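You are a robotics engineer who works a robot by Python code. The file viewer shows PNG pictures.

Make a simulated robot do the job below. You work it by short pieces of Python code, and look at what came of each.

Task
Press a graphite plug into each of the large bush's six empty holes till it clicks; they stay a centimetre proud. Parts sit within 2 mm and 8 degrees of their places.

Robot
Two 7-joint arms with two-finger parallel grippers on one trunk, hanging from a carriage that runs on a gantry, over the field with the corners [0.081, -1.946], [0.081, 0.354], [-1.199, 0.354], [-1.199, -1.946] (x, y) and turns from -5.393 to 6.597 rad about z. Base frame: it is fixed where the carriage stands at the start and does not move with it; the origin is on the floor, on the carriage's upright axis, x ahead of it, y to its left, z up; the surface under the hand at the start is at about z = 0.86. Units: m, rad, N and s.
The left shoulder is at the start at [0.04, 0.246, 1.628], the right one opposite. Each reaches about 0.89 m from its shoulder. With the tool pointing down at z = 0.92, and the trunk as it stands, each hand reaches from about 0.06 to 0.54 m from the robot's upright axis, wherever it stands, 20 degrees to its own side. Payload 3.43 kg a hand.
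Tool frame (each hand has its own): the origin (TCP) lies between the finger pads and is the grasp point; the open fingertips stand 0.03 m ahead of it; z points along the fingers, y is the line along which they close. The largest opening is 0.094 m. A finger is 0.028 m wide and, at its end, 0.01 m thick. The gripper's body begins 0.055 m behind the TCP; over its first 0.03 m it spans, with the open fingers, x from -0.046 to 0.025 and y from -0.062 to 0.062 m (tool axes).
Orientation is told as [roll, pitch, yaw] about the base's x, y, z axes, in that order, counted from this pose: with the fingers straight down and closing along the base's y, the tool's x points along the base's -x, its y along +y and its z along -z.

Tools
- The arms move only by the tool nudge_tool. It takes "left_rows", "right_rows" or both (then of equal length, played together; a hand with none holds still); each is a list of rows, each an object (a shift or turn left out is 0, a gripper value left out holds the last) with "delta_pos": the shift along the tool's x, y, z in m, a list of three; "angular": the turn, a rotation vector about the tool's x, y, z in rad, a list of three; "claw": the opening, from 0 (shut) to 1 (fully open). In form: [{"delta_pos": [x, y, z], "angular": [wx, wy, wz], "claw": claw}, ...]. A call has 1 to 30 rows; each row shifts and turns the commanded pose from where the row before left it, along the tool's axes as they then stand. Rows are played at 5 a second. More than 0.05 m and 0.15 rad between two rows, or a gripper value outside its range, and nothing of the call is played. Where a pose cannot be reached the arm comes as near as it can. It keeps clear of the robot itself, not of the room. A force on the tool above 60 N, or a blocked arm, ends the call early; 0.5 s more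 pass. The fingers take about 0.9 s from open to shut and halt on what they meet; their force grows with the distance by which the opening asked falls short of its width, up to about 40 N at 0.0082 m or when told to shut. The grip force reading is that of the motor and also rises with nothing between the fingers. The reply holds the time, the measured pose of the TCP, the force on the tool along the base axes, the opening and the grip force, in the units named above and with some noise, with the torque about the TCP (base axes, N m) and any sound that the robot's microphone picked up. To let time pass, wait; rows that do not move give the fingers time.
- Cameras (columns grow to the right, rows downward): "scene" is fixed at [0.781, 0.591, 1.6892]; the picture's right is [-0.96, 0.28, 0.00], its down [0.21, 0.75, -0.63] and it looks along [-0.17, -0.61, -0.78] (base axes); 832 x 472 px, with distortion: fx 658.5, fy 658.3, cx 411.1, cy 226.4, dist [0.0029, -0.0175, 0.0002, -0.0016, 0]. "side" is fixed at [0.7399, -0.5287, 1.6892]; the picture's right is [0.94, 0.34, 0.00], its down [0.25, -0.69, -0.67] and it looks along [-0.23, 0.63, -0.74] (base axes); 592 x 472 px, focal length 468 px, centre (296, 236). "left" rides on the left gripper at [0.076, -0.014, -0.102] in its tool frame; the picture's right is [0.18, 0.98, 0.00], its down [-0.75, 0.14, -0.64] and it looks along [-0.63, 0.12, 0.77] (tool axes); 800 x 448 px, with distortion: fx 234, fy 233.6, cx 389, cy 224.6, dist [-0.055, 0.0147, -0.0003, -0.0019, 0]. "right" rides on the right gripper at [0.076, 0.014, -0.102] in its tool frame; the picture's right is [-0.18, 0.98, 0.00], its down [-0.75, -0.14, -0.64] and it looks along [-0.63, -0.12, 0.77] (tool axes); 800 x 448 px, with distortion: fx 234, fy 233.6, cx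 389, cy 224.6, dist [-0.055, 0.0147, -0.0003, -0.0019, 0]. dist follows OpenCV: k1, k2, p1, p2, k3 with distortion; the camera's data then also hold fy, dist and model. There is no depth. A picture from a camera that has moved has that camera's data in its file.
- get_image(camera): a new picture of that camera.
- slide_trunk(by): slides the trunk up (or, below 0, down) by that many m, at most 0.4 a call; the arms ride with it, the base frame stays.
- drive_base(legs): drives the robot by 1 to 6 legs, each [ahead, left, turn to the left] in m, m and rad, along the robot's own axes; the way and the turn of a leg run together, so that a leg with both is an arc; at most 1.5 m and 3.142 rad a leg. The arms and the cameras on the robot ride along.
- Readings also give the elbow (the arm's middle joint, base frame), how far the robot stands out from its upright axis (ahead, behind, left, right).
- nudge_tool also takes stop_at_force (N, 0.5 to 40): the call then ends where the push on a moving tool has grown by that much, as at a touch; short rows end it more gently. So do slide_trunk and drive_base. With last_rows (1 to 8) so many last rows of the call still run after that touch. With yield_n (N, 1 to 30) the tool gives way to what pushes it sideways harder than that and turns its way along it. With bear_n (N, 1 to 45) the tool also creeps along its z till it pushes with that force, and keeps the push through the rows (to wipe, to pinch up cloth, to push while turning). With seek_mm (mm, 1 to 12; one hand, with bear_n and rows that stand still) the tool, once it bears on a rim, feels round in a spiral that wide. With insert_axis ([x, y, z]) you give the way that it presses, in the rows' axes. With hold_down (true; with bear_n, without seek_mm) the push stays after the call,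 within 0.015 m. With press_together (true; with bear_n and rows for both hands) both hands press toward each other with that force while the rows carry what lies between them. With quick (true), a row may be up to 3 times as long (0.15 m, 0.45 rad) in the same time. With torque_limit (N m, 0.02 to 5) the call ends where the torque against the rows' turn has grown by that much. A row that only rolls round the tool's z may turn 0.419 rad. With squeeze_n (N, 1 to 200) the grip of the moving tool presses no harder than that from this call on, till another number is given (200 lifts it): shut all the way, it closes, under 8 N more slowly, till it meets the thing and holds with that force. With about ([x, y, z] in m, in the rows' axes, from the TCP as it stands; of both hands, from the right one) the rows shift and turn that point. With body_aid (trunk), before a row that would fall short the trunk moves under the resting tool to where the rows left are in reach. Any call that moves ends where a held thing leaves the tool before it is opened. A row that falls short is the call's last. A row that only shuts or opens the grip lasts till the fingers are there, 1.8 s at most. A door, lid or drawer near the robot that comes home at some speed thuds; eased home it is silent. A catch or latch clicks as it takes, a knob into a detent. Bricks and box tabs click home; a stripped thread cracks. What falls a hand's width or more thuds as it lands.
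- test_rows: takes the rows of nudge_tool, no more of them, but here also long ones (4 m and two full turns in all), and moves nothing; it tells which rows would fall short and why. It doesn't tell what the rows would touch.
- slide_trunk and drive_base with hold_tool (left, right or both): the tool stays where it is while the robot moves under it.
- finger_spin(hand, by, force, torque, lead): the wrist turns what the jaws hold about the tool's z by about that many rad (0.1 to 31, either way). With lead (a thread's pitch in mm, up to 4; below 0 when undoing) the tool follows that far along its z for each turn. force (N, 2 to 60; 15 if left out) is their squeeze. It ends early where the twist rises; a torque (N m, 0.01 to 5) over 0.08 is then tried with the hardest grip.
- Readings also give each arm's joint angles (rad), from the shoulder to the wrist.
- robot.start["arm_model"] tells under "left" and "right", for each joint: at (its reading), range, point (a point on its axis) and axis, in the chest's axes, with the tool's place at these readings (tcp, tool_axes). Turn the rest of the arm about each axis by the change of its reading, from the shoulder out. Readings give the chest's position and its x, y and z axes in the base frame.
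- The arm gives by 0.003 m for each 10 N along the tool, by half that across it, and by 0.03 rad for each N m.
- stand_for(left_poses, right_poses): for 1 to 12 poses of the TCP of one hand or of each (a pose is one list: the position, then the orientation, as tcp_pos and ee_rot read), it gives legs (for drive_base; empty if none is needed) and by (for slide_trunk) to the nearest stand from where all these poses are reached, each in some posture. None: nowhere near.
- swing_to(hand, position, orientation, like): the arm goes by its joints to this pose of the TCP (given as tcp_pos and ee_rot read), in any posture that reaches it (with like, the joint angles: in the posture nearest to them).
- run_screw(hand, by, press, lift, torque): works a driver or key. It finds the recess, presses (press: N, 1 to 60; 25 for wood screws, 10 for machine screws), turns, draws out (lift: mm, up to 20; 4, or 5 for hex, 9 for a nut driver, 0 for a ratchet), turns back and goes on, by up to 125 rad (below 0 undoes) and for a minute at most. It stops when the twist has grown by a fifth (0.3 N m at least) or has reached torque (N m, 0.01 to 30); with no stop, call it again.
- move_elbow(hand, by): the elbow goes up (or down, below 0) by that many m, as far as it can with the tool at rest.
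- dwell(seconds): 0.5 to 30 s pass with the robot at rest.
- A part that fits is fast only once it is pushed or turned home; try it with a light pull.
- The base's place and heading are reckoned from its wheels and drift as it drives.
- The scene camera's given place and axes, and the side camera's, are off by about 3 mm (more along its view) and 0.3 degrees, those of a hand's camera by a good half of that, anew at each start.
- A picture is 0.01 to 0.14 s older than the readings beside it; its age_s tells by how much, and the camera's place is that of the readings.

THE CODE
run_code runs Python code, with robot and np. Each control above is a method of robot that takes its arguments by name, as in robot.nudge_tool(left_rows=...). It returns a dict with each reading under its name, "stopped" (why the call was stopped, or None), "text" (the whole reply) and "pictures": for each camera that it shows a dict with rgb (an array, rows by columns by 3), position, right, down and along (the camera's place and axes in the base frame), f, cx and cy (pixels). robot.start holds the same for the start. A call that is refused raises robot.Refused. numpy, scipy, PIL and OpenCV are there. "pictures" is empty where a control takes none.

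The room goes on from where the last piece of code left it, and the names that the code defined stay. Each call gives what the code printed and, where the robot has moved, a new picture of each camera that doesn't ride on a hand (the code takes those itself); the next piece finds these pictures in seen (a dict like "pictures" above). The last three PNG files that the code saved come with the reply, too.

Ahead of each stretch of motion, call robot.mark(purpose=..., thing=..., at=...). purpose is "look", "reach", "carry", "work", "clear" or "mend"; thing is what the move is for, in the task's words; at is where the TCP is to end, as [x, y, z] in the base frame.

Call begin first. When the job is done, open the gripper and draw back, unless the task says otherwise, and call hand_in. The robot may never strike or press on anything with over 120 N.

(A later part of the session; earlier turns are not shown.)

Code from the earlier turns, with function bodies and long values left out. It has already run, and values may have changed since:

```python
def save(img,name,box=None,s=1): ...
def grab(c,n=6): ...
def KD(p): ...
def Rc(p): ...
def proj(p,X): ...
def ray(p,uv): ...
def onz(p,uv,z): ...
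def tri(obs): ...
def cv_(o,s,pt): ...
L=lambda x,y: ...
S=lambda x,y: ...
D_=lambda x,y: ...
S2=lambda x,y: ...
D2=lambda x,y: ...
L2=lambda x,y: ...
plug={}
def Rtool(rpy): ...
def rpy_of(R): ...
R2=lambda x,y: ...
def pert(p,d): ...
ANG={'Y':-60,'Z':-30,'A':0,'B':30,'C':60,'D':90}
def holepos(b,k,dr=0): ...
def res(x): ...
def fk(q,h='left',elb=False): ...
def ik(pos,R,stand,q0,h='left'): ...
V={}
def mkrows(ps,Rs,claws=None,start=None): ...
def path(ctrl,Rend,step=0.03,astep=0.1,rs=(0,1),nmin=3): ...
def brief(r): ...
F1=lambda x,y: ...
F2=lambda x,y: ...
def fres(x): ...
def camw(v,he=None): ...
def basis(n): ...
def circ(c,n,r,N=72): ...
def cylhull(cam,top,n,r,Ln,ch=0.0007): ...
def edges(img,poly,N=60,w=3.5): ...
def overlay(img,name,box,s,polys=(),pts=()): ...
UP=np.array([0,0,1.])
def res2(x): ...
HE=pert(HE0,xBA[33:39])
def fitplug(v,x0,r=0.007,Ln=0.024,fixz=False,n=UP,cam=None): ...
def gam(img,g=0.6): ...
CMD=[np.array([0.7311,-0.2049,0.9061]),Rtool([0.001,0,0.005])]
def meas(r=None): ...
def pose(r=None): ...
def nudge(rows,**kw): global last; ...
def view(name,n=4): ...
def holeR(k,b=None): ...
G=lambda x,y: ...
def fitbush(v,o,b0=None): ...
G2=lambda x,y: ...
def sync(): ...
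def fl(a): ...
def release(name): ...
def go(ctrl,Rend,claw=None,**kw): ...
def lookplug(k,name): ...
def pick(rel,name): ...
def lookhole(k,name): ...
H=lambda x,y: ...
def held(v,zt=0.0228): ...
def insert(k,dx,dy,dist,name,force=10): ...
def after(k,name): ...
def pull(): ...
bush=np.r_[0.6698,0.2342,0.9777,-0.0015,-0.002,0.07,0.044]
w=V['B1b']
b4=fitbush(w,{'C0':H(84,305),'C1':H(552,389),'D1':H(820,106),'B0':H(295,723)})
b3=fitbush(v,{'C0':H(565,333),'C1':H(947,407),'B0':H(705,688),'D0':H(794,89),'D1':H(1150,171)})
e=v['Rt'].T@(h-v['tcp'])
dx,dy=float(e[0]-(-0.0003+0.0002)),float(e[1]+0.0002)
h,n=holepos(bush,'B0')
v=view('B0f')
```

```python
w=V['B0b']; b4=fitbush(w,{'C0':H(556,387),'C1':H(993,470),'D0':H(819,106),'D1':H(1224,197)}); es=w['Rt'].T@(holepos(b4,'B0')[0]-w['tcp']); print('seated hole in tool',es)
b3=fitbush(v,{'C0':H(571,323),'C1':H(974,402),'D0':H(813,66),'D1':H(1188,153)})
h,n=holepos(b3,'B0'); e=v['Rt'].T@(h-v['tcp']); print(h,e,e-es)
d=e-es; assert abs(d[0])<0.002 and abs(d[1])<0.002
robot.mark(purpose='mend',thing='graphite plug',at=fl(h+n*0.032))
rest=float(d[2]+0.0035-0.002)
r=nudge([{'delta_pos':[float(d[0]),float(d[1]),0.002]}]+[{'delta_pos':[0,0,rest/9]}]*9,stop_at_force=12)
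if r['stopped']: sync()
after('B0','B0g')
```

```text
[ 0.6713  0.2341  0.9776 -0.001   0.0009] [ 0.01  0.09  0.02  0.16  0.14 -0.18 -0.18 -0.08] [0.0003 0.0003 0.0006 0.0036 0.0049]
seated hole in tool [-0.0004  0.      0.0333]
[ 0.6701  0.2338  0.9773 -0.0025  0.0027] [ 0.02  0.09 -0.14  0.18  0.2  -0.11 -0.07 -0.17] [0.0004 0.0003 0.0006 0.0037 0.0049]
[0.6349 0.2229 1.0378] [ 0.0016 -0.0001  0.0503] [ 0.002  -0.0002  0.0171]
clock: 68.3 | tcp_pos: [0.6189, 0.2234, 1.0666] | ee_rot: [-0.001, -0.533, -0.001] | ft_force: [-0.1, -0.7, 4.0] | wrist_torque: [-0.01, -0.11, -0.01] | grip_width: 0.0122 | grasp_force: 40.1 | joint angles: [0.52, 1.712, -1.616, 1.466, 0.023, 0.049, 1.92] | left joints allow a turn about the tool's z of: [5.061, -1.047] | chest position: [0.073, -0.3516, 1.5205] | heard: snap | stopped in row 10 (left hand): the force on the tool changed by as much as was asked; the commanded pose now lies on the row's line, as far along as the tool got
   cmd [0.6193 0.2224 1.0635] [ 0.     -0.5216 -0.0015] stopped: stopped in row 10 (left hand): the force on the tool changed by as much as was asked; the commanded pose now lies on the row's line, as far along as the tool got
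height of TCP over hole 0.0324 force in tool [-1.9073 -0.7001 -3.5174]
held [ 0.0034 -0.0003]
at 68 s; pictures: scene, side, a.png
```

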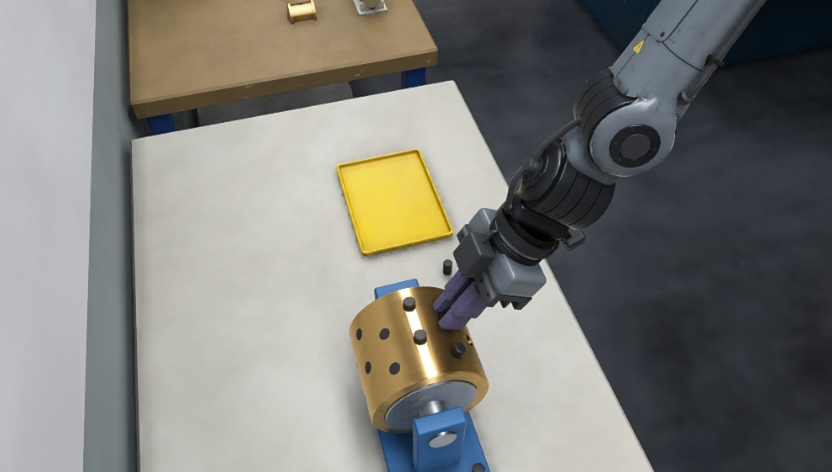

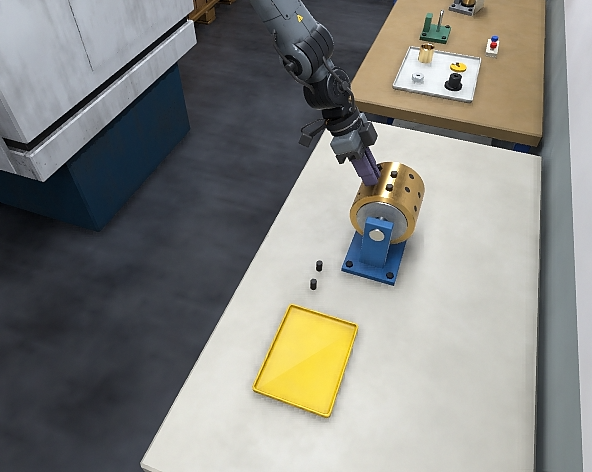

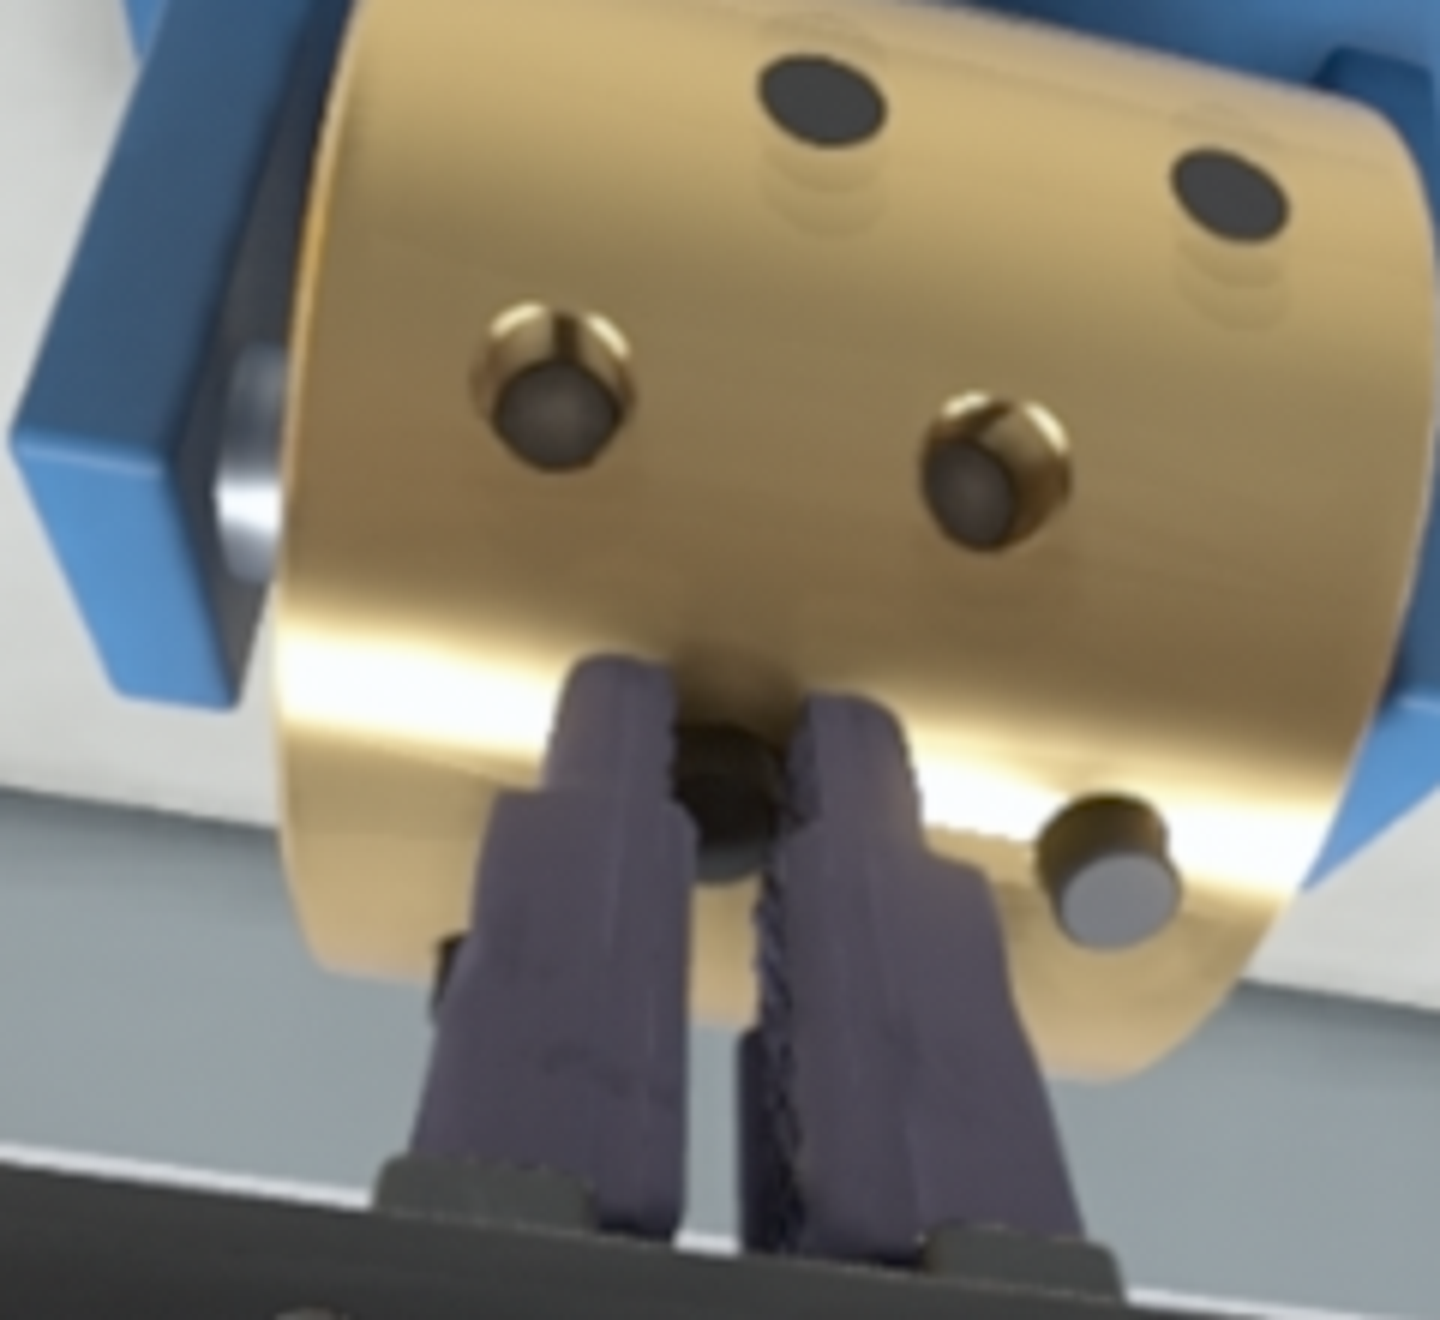

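```python
def pull():
    robot.mark(purpose='work',thing='graphite plug',at=fl(meas()[0]))
    p0=meas()[0]; d=0.0012
    for i in range(4):
        r=nudge([{'delta_pos':[0,0,-float(d)]},{},{}])
        f=(CMD[1].T@np.array(r['left_mean force']))[2]; mv=-(meas()[0]-p0)@CMD[1][:,2]
        print('pull',round(f,1),'N, moved',round(mv,4))
        if 'heard' in r['text'] or mv>0.001: return False
        if f>1.5: return True
        d=min(0.0015,(2.8-f)*0.0003)
    return False
if pull():
    release('B0e')
    tgt=plug['p2']+[0,0,0.040]
    robot.mark(purpose='reach',thing='graphite plug',at=fl(plug['p2']+[0,0,0.0228]))
    go([[0.575,0.16,1.105],tgt+[0,0,0.11],tgt],Rtool([0,0,0.0]),rs=(0.05,0.85))
    rel=lookplug('p2','p2a')
```

```text
clock: 69.0 | tcp_pos: [0.6189, 0.2233, 1.0666] | ee_rot: [0.003, -0.53, -0.003] | ft_force: [2.2, 1.5, -0.1] | mean force: [2.49, 1.79, -0.19] | wrist_torque: [0.07, -0.11, 0.07] | grip_width: 0.0122 | grasp_force: 40.5 | joint angles: [0.52, 1.714, -1.613, 1.47, 0.014, 0.044, 1.92] | left joints allow a turn about the tool's z of: [5.061, -1.047] | chest position: [0.0731, -0.3516, 1.5205]
   cmd [0.6173 0.2224 1.0671] [ 0.     -0.5216 -0.0015] stopped: None
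pull 1.4 N, moved -0.0
clock: 69.7 | tcp_pos: [0.6189, 0.2233, 1.0666] | ee_rot: [0.003, -0.53, -0.003] | ft_force: [2.6, 1.9, -0.2] | mean force: [2.14, 1.28, -0.29] | wrist_torque: [0.07, -0.11, 0.05] | grip_width: 0.0122 | grasp_force: 39.5 | joint angles: [0.52, 1.714, -1.613, 1.47, 0.014, 0.042, 1.92] | left joints allow a turn about the tool's z of: [5.061, -1.047] | chest position: [0.073, -0.3516, 1.5205]
   cmd [0.6171 0.2224 1.0674] [ 0.     -0.5216 -0.0015] stopped: None
pull 1.3 N, moved -0.0
clock: 70.4 | tcp_pos: [0.6189, 0.2233, 1.0666] | ee_rot: [0.003, -0.528, -0.003] | ft_force: [2.1, 2.0, 0.2] | mean force: [2.16, 1.03, -0.05] | wrist_torque: [0.08, -0.13, 0.08] | grip_width: 0.0122 | grasp_force: 40.0 | joint angles: [0.52, 1.714, -1.613, 1.47, 0.014, 0.044, 1.92] | left joints allow a turn about the tool's z of: [5.061, -1.047] | chest position: [0.073, -0.3516, 1.5205]
   cmd [0.6169 0.2224 1.0678] [ 0.     -0.5216 -0.0015] stopped: None
pull 1.1 N, moved -0.0
clock: 71.1 | tcp_pos: [0.6189, 0.2233, 1.0667] | ee_rot: [0.001, -0.528, -0.003] | ft_force: [3.1, 1.8, -1.7] | mean force: [2.36, 1.0, -1.57] | wrist_torque: [0.03, -0.11, 0.03] | grip_width: 0.0122 | grasp_force: 40.1 | joint angles: [0.52, 1.714, -1.613, 1.468, 0.012, 0.047, 1.918] | left joints allow a turn about the tool's z of: [5.061, -1.047] | chest position: [0.073, -0.3518, 1.5205]
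   cmd [0.6166 0.2224 1.0682] [ 0.     -0.5216 -0.0015] stopped: None
pull 2.5 N, moved 0.0001
clock: 72.6 | tcp_pos: [0.6056, 0.2223, 1.0875] | ee_rot: [0.003, -0.528, -0.003] | ft_force: [-0.4, 0.2, -0.1] | wrist_torque: [0.01, -0.02, 0.02] | grip_width: 0.0305 | grasp_force: 0.1 | joint angles: [0.518, 1.791, -1.607, 1.555, 0.01, 0.035, 1.916] | left joints allow a turn about the tool's z of: [5.061, -1.047] | chest position: [0.0728, -0.3518, 1.5205]
   cmd [0.6046 0.2224 1.0891] [ 0.     -0.5216 -0.0015] stopped: None
clock: 75.1 | tcp_pos: [0.5683, 0.0442, 0.9228] | ee_rot: [-0.002, -0.006, -0.002] | ft_force: [-0.6, 0.3, 1.3] | wrist_torque: [0.02, 0.01, 0.0] | grip_width: 0.0305 | grasp_force: 0.0 | joint angles: [0.511, 1.251, -1.347, 1.339, -0.721, -0.108, 1.974] | left joints allow a turn about the tool's z of: [5.236, -1.047] | chest position: [0.0728, -0.3517, 1.5205]
   cmd [0.5686 0.0435 0.9251] [-0.  0. -0.] stopped: None
p2 fixed z [0.567  0.0445 0.8851] 0.09697063799899297 free [0.5674 0.0446 0.8842] 0.10053705236828137 rel [0.0017 0.0007 0.0389] rel free [0.0013 0.0008 0.0397]
at 75 s; pictures: scene, side, a.png
```

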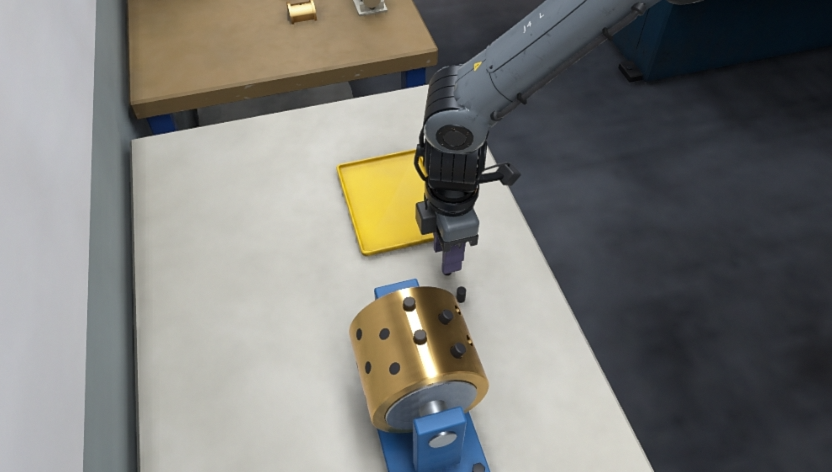

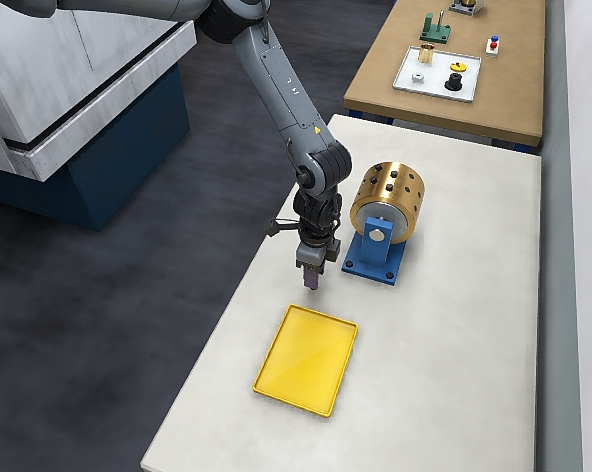

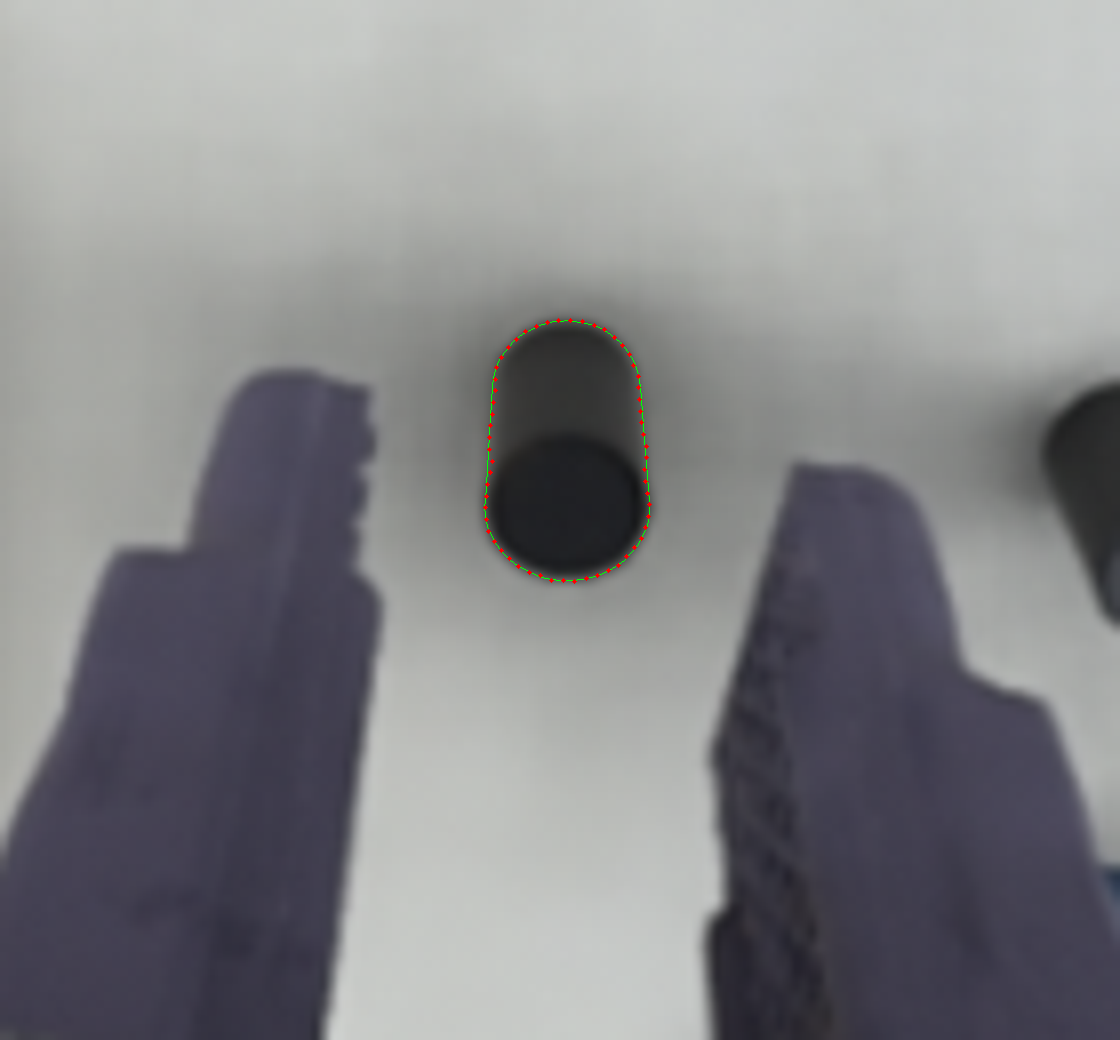

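```python
bush=np.r_[0.6703,0.2338,0.9777,-0.002,0.0,0.07,0.044]
pick([0.0014,0.0007,0.0391],'p2c')
CMD[1]=Rtool([0,-0.003,-0.001])
hx=float(np.clip(np.mean(held(V['p2c'])),-0.003,0.003)); print(held(V['p2c']))
k='C1'; h,n=holepos(bush,k); tgt=h+n*(0.0468+0.012)-holeR(k)[:,0]*hx
robot.mark(purpose='carry',thing='graphite plug',at=fl(h+n*0.047))
go([CMD[0]+[0,0,0.08],[0.52,0.15,1.05],tgt+n*0.04,tgt],holeR(k),rs=(0.1,0.88))
v=lookhole(k,k+'a'); print(held(v))
```

```text
clock: 76.7 | tcp_pos: [0.5678, 0.0454, 0.908] | ee_rot: [-0.002, -0.006, -0.002] | ft_force: [0.7, -0.9, 0.0] | mean force: [0.14, -0.71, 0.04] | wrist_torque: [0.02, 0.02, 0.0] | grip_width: 0.0126 | grasp_force: 40.3 | joint angles: [0.496, 1.215, -1.353, 1.288, -0.696, -0.099, 1.957] | left joints allow a turn about the tool's z of: [5.236, -1.047] | chest position: [0.0728, -0.3517, 1.5205]
   cmd [0.5672 0.0442 0.9088] [-0.  0. -0.] stopped: None
[0.0005 0.0004]
clock: 80.2 | tcp_pos: [0.5598, 0.246, 1.0427] | ee_rot: [-0.003, -1.042, 0.004] | ft_force: [0.1, -1.2, 0.6] | wrist_torque: [-0.02, -0.01, 0.02] | grip_width: 0.0125 | grasp_force: 39.9 | joint angles: [0.058, 1.457, -1.778, 1.246, 1.086, -0.272, 1.997] | left joints allow a turn about the tool's z of: [5.061, -1.047] | chest position: [0.0728, -0.3516, 1.5205]
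   cmd [0.559  0.245  1.0425] [ 0.     -1.0472 -0.002 ] stopped: None
model hole in tool [ 0.0004 -0.0006  0.0585]
[-0.0023  0.0003]
at 80 s; pictures: scene, side, b.png, a.png, c.png
```

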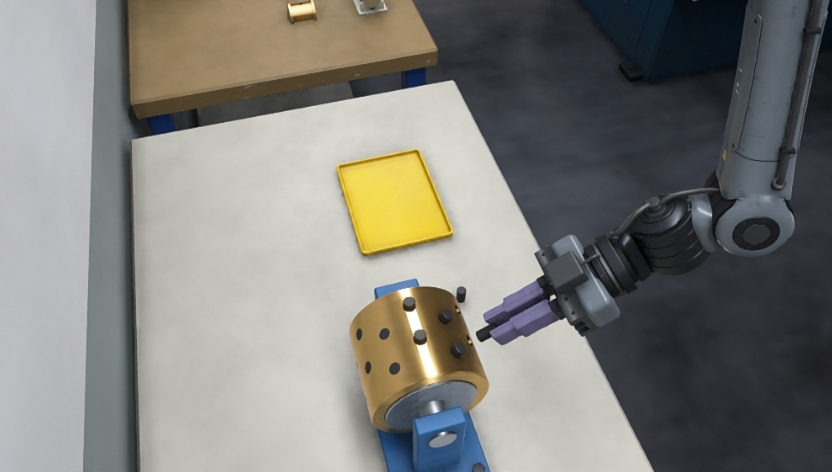

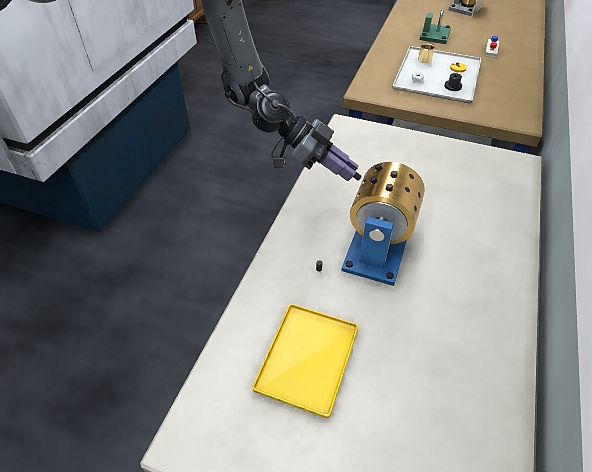

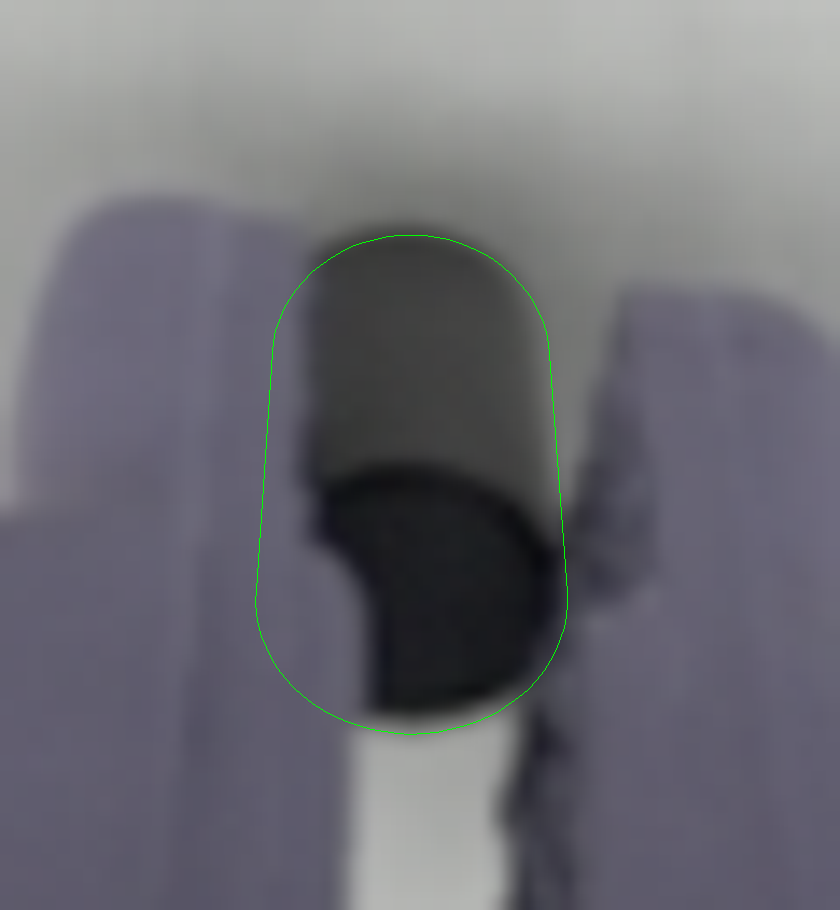

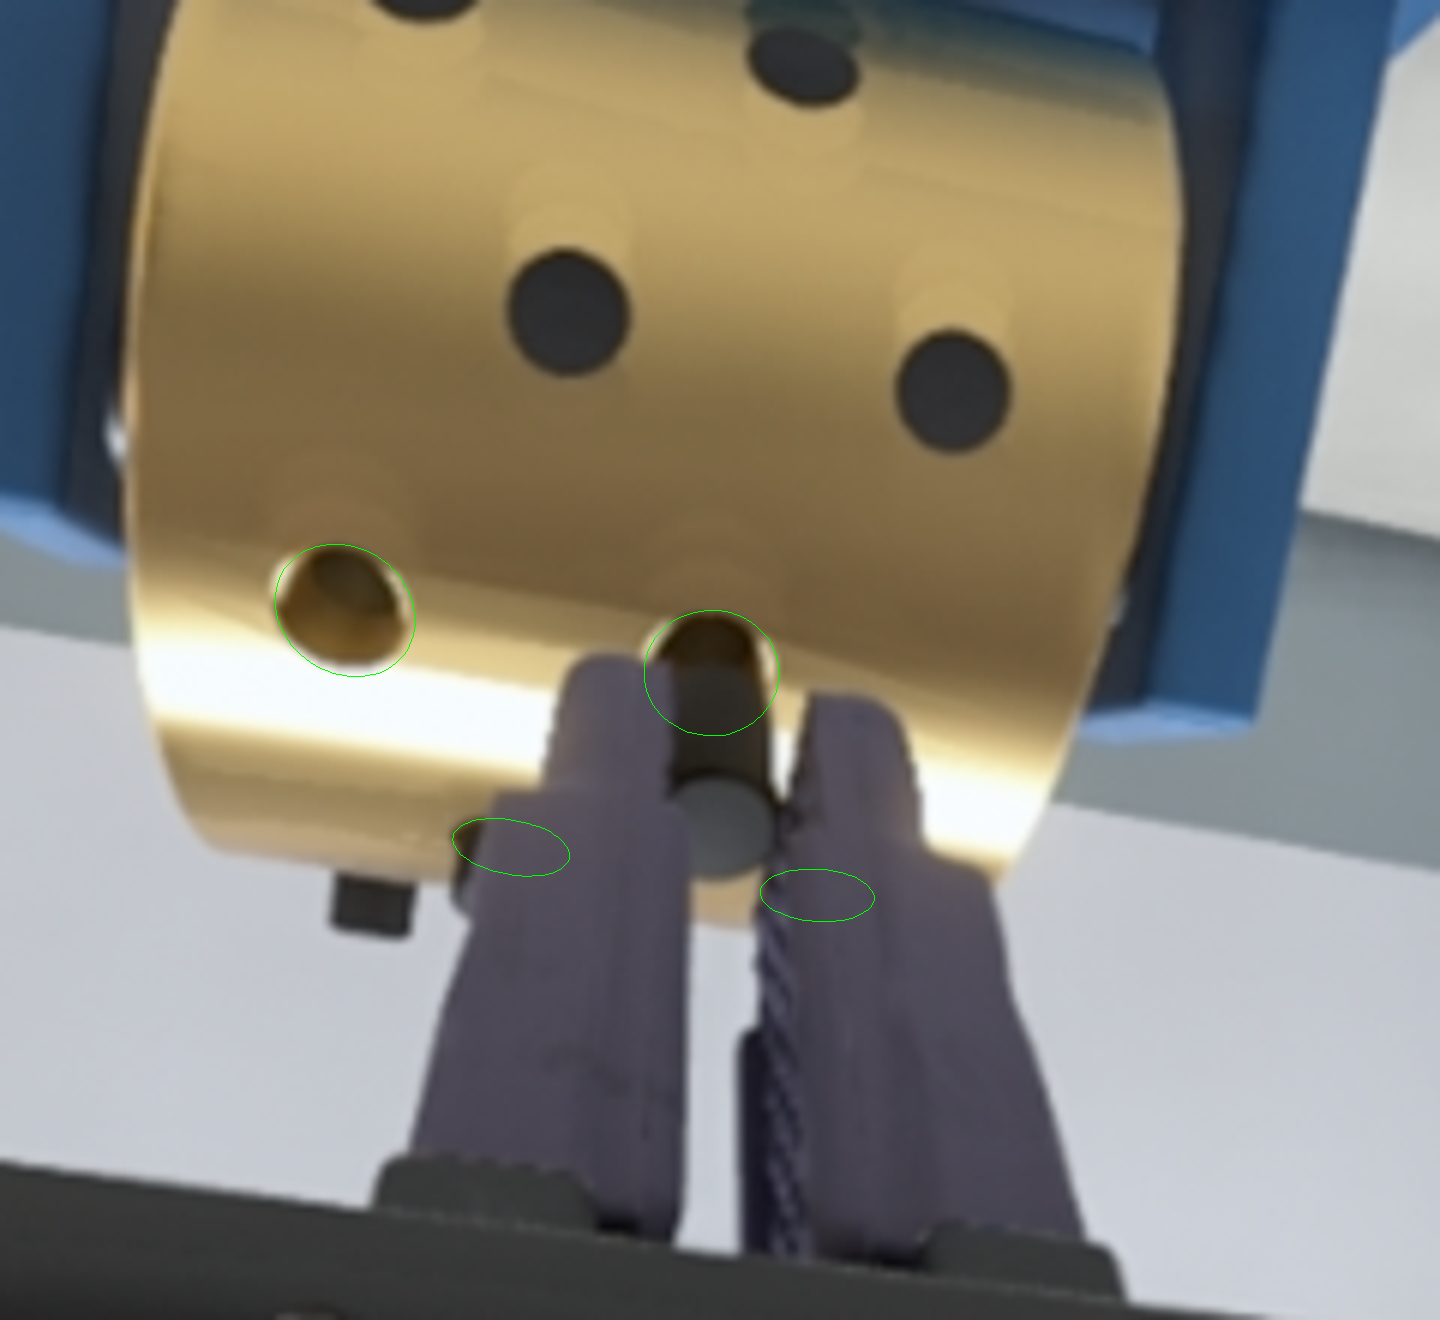

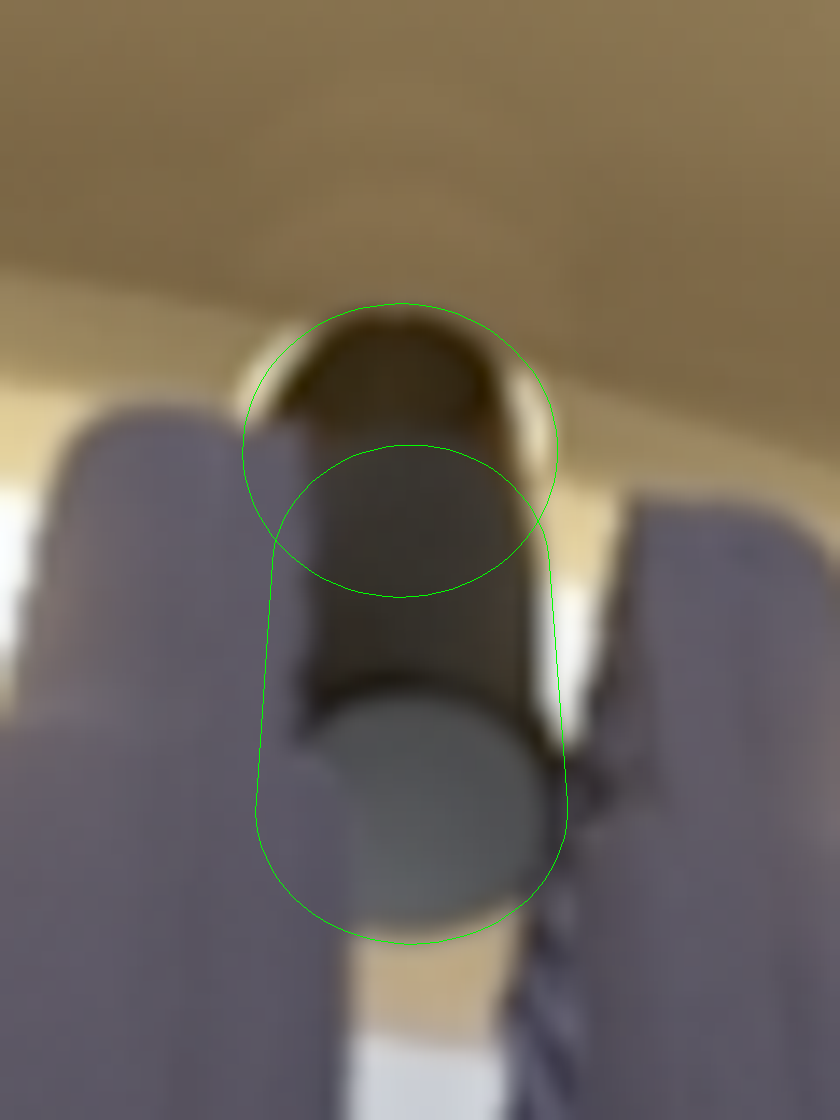

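```python
ANG['E']=120
b3=fitbush(v,{'C0':H(341,605),'C1':H(708,667),'D0':H(569,312),'D1':H(953,391),'E1':H(803,67)})
h,n=holepos(b3,'C1'); e=v['Rt'].T@(h-v['tcp']); print(h,e,v['Rt'].T@n)
dx,dy=float(e[0]-(0.0004+0.0002)),float(e[1]+0.0002); print(dx,dy)
assert abs(dx)<0.0025 and abs(dy)<0.002
r=insert('C1',dx,dy,float(e[2]),'C1b')
```

```text
[ 0.6706  0.2331  0.9771 -0.0045 -0.0014] [ 0.28  0.27 -0.01  0.37  0.09 -0.23 -0.11 -0.36 -0.24  0.01] [0.0005 0.0003 0.0004 0.0054 0.0049]
[0.6101 0.2444 1.0121] [ 0.0007 -0.0011  0.0591] [ 0.0038  0.0044 -1.    ]
0.00012795119796217287 -0.0009150250658226019
clock: 83.1 | tcp_pos: [0.5818, 0.2454, 1.03] | ee_rot: [-0.002, -1.044, 0.003] | ft_force: [-1.5, 0.1, 0.6] | wrist_torque: [0.02, -0.01, 0.02] | grip_width: 0.012 | grasp_force: 39.9 | joint angles: [0.166, 1.407, -1.85, 1.159, 1.035, -0.264, 2.039] | left joints allow a turn about the tool's z of: [5.061, -0.873] | chest position: [0.0728, -0.3517, 1.5207] | heard: snap | stopped in row 11 (left hand): the force on the tool changed by as much as was asked; the commanded pose now lies on the row's line, as far along as the tool got
   cmd [0.5849 0.2441 1.0274] [ 0.     -1.0472 -0.002 ] stopped: stopped in row 11 (left hand): the force on the tool changed by as much as was asked; the commanded pose now lies on the row's line, as far along as the tool got
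height of TCP over hole 0.0328 force in tool [ 0.2305  0.097  -1.5992]
held [-0.0022 -0.    ]
at 83 s; pictures: scene, side, a.png
```

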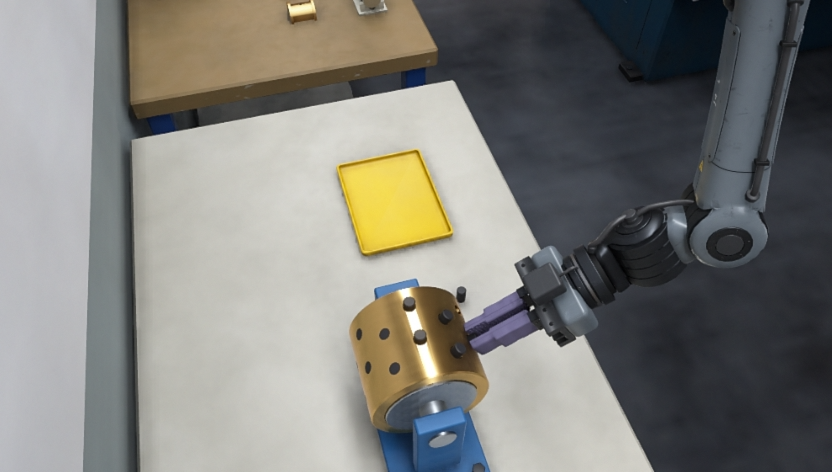

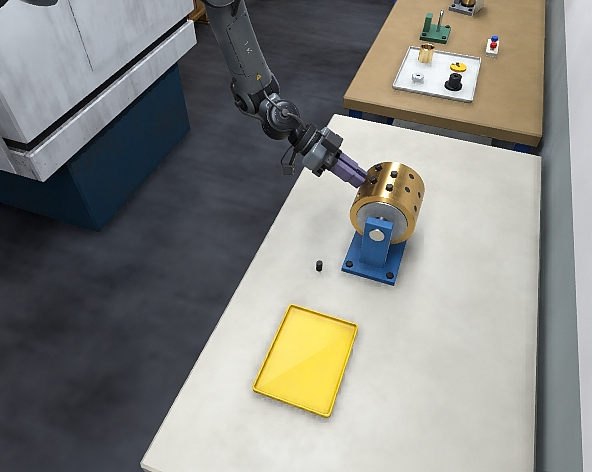

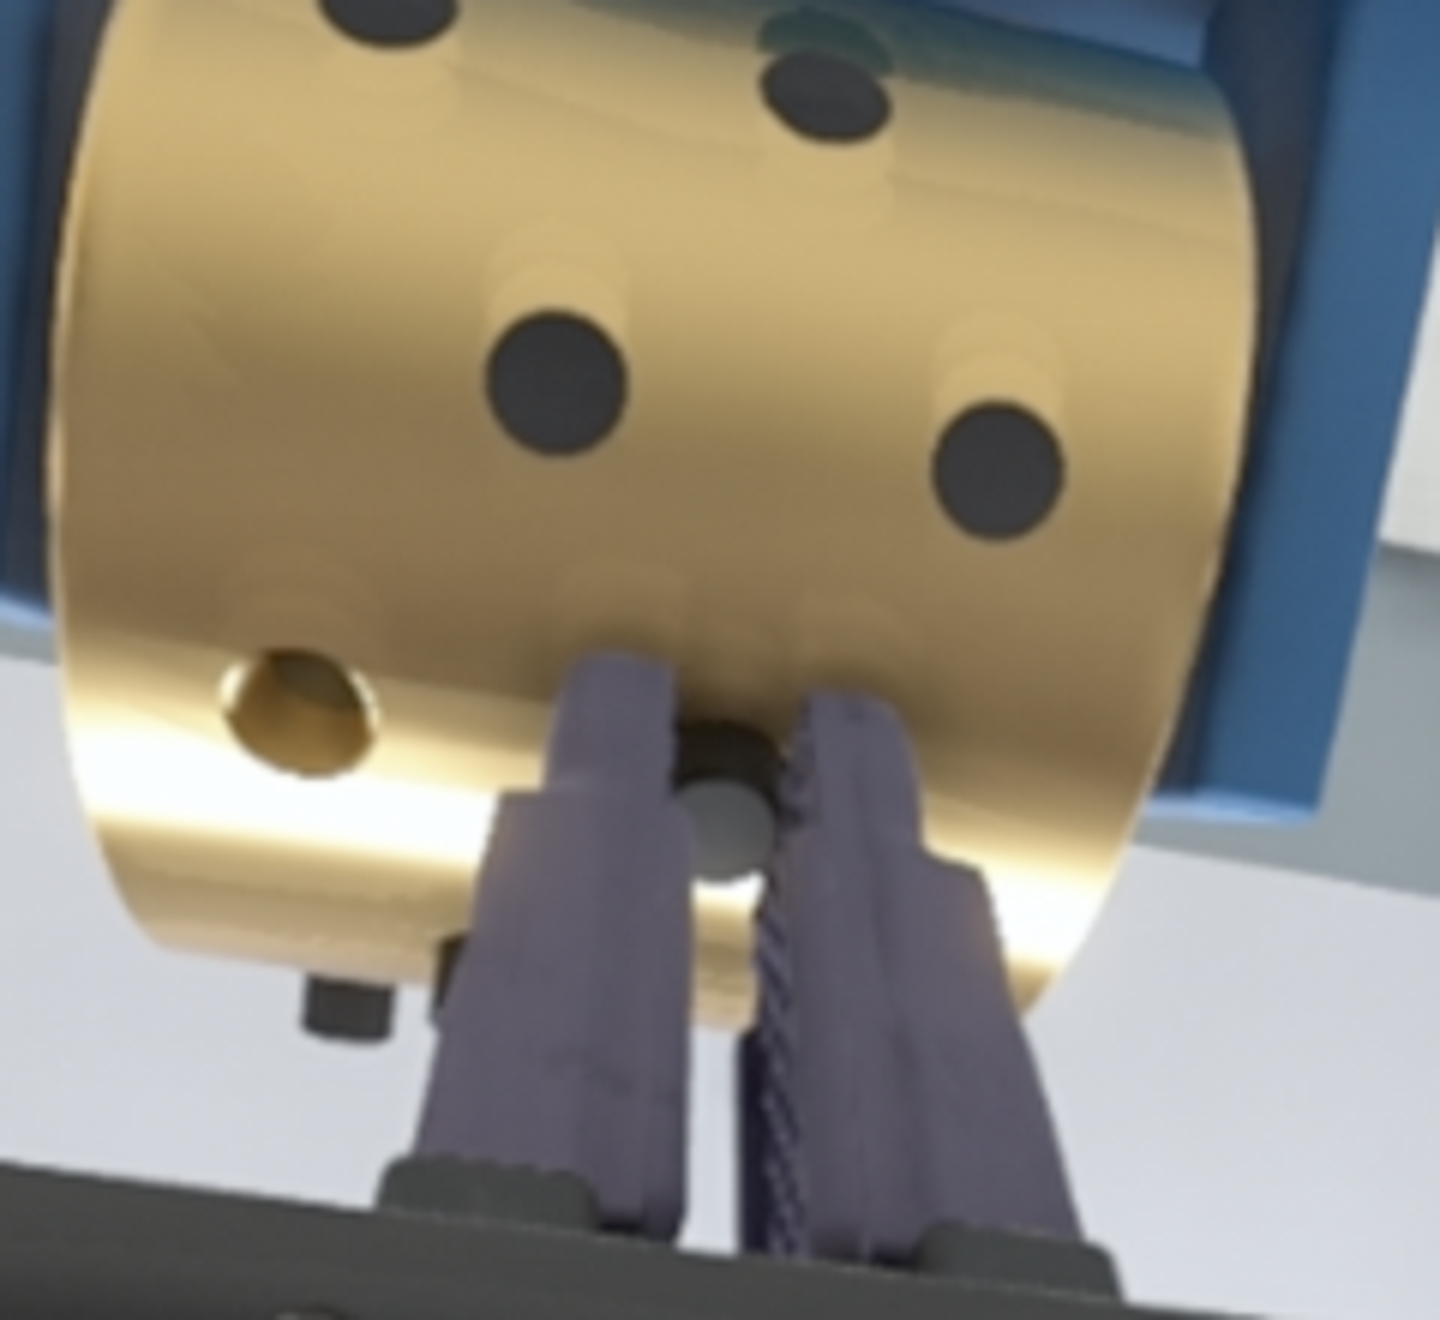

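```python
if pull():
    release('C1e')
    plug['p1']=plug['p1']+[-0.0012,0.0007,0]
    tgt=plug['p1']+[0,0,0.040]
    robot.mark(purpose='reach',thing='graphite plug',at=fl(plug['p1']+[0,0,0.0228]))
    go([[0.525,0.18,1.055],tgt+[0,0,0.10],tgt],Rtool([0,0,0.0]),rs=(0.03,0.85))
    rel=lookplug('p1','p1a')
```

```text
clock: 83.8 | tcp_pos: [0.5818, 0.2454, 1.03] | ee_rot: [-0.002, -1.044, 0.003] | ft_force: [1.6, 0.1, 0.7] | mean force: [1.63, -0.19, -0.76] | wrist_torque: [0.01, -0.01, 0.0] | grip_width: 0.012 | grasp_force: 40.2 | joint angles: [0.164, 1.407, -1.85, 1.159, 1.037, -0.265, 2.04] | left joints allow a turn about the tool's z of: [5.061, -0.873] | chest position: [0.0723, -0.3507, 1.5207]
   cmd [0.5804 0.2441 1.03  ] [ 0.     -1.0472 -0.002 ] stopped: None
pull 1.8 N, moved 0.0
clock: 85.3 | tcp_pos: [0.561, 0.2453, 1.0422] | ee_rot: [-0.001, -1.044, 0.003] | ft_force: [0.7, -0.2, 0.9] | wrist_torque: [0.01, 0.01, -0.01] | grip_width: 0.0298 | grasp_force: 0.1 | joint angles: [0.134, 1.456, -1.866, 1.25, 1.096, -0.286, 1.998] | left joints allow a turn about the tool's z of: [5.061, -1.047] | chest position: [0.0721, -0.3506, 1.5207]
   cmd [0.5596 0.2441 1.042 ] [ 0.     -1.0472 -0.002 ] stopped: None
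clock: 88.4 | tcp_pos: [0.5644, 0.0981, 0.9231] | ee_rot: [-0.002, -0.004, -0.005] | ft_force: [-0.6, 0.2, -0.2] | wrist_torque: [0.01, -0.02, -0.01] | grip_width: 0.0298 | grasp_force: 0.2 | joint angles: [0.45, 1.29, -1.333, 1.257, -0.674, -0.009, 1.894] | left joints allow a turn about the tool's z of: [5.236, -1.222] | chest position: [0.0721, -0.3507, 1.5207]
   cmd [0.5634 0.0963 0.9251] [0. 0. 0.] stopped: None
p1 fixed z [0.5628 0.0969 0.8851] 0.10310788448902031 free [0.5633 0.097  0.8841] 0.1090755075676384 rel [ 0.0012 -0.0002  0.039 ] rel free [ 0.0007 -0.0001  0.04  ]
at 88 s; pictures: scene, side, a.png
```

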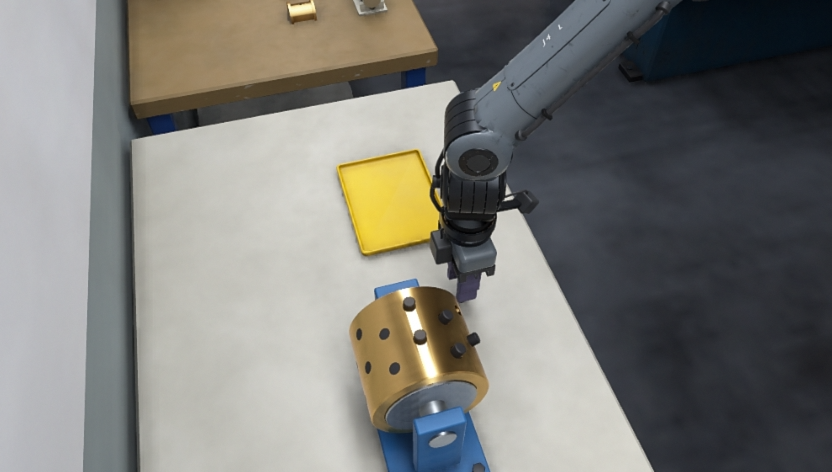

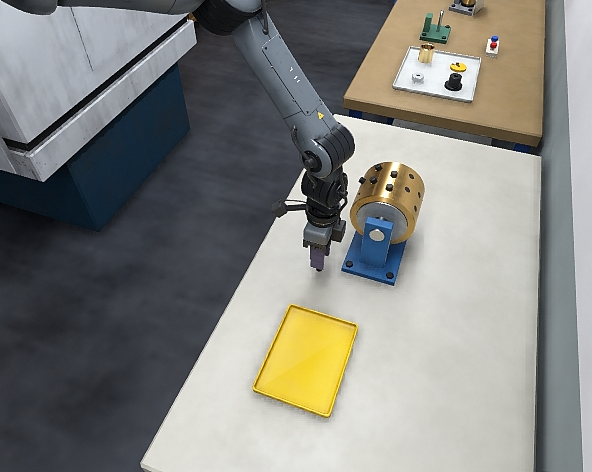

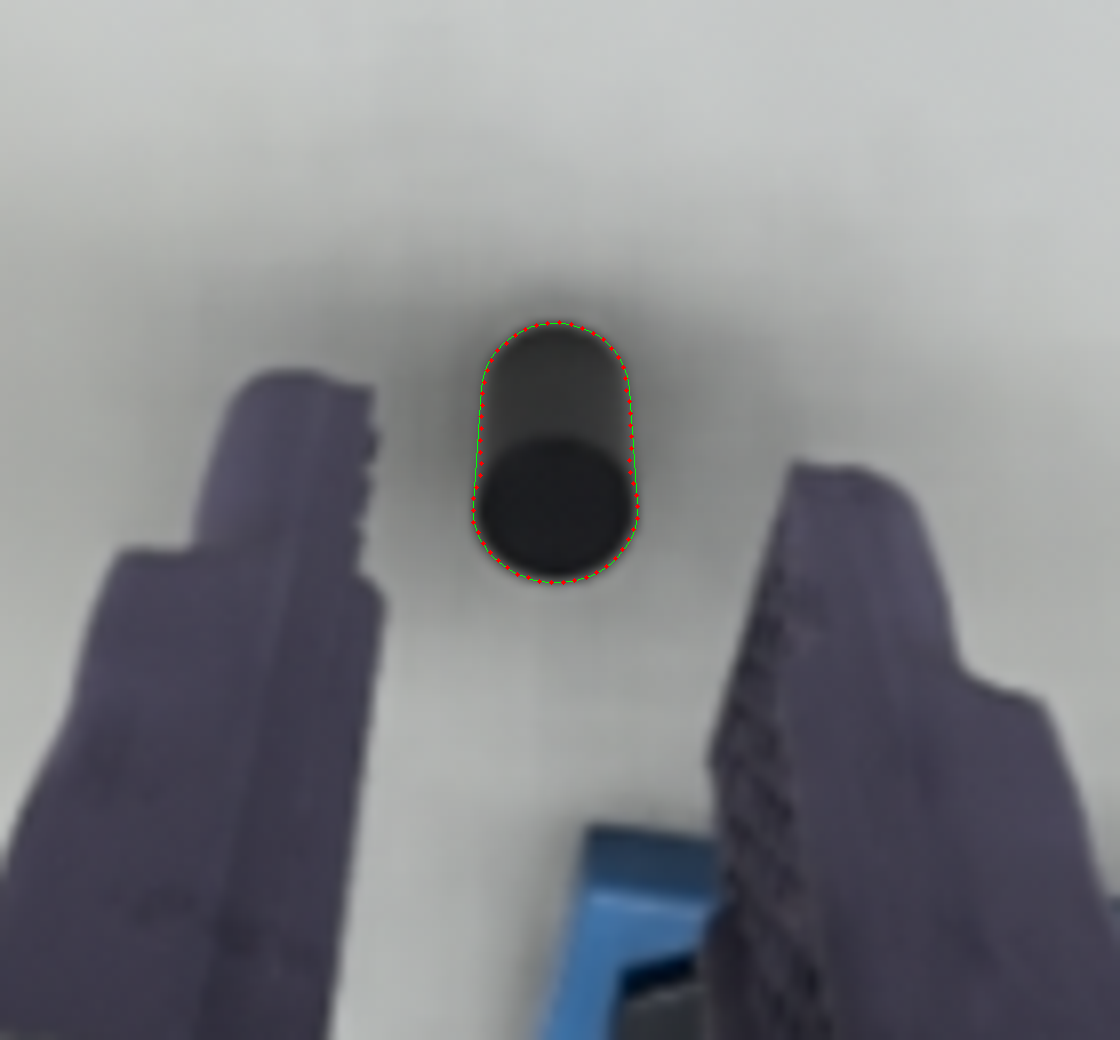

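```python
bush=np.r_[0.6703,0.2332,0.9775,-0.002,0.0,0.07,0.044]
pick([0.001,-0.0001,0.0393],'p1c')
hx=float(np.clip(np.mean(held(V['p1c'])),-0.003,0.003)); print(held(V['p1c']))
k='C0'; h,n=holepos(bush,k); tgt=h+n*(0.0468+0.012)-holeR(k)[:,0]*hx
robot.mark(purpose='carry',thing='graphite plug',at=fl(h+n*0.047))
go([CMD[0]+[0,0,0.07],[0.528,0.14,1.04],tgt+n*0.035,tgt],holeR(k),rs=(0.1,0.88))
v=lookhole(k,k+'a'); print(held(v))
```

```text
clock: 89.9 | tcp_pos: [0.5634, 0.0975, 0.9079] | ee_rot: [0.0, 0.005, -0.004] | ft_force: [-0.3, -0.8, 0.9] | mean force: [0.1, 0.05, 0.47] | wrist_torque: [0.03, -0.02, 0.05] | grip_width: 0.0123 | grasp_force: 40.3 | joint angles: [0.447, 1.241, -1.337, 1.19, -0.67, 0.0, 1.874] | left joints allow a turn about the tool's z of: [5.236, -1.222] | chest position: [0.0721, -0.3506, 1.5207]
   cmd [0.5624 0.0962 0.9086] [0. 0. 0.] stopped: None
[0.0008 0.0007]
clock: 93.3 | tcp_pos: [0.5615, 0.2024, 1.0404] | ee_rot: [-0.003, -1.043, -0.003] | ft_force: [-0.4, 0.4, 0.1] | wrist_torque: [0.01, -0.04, 0.02] | grip_width: 0.0123 | grasp_force: 40.2 | joint angles: [0.017, 1.48, -1.67, 1.401, 1.063, -0.311, 1.859] | left joints allow a turn about the tool's z of: [4.887, -1.047] | chest position: [0.0721, -0.3506, 1.5207]
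   cmd [0.5591 0.2004 1.0425] [ 0.     -1.0472 -0.002 ] stopped: None
model hole in tool [-0.0001 -0.0018  0.0556]
[-0.0009  0.0007]
at 93 s; pictures: scene, side, b.png, a.png, c.png
```

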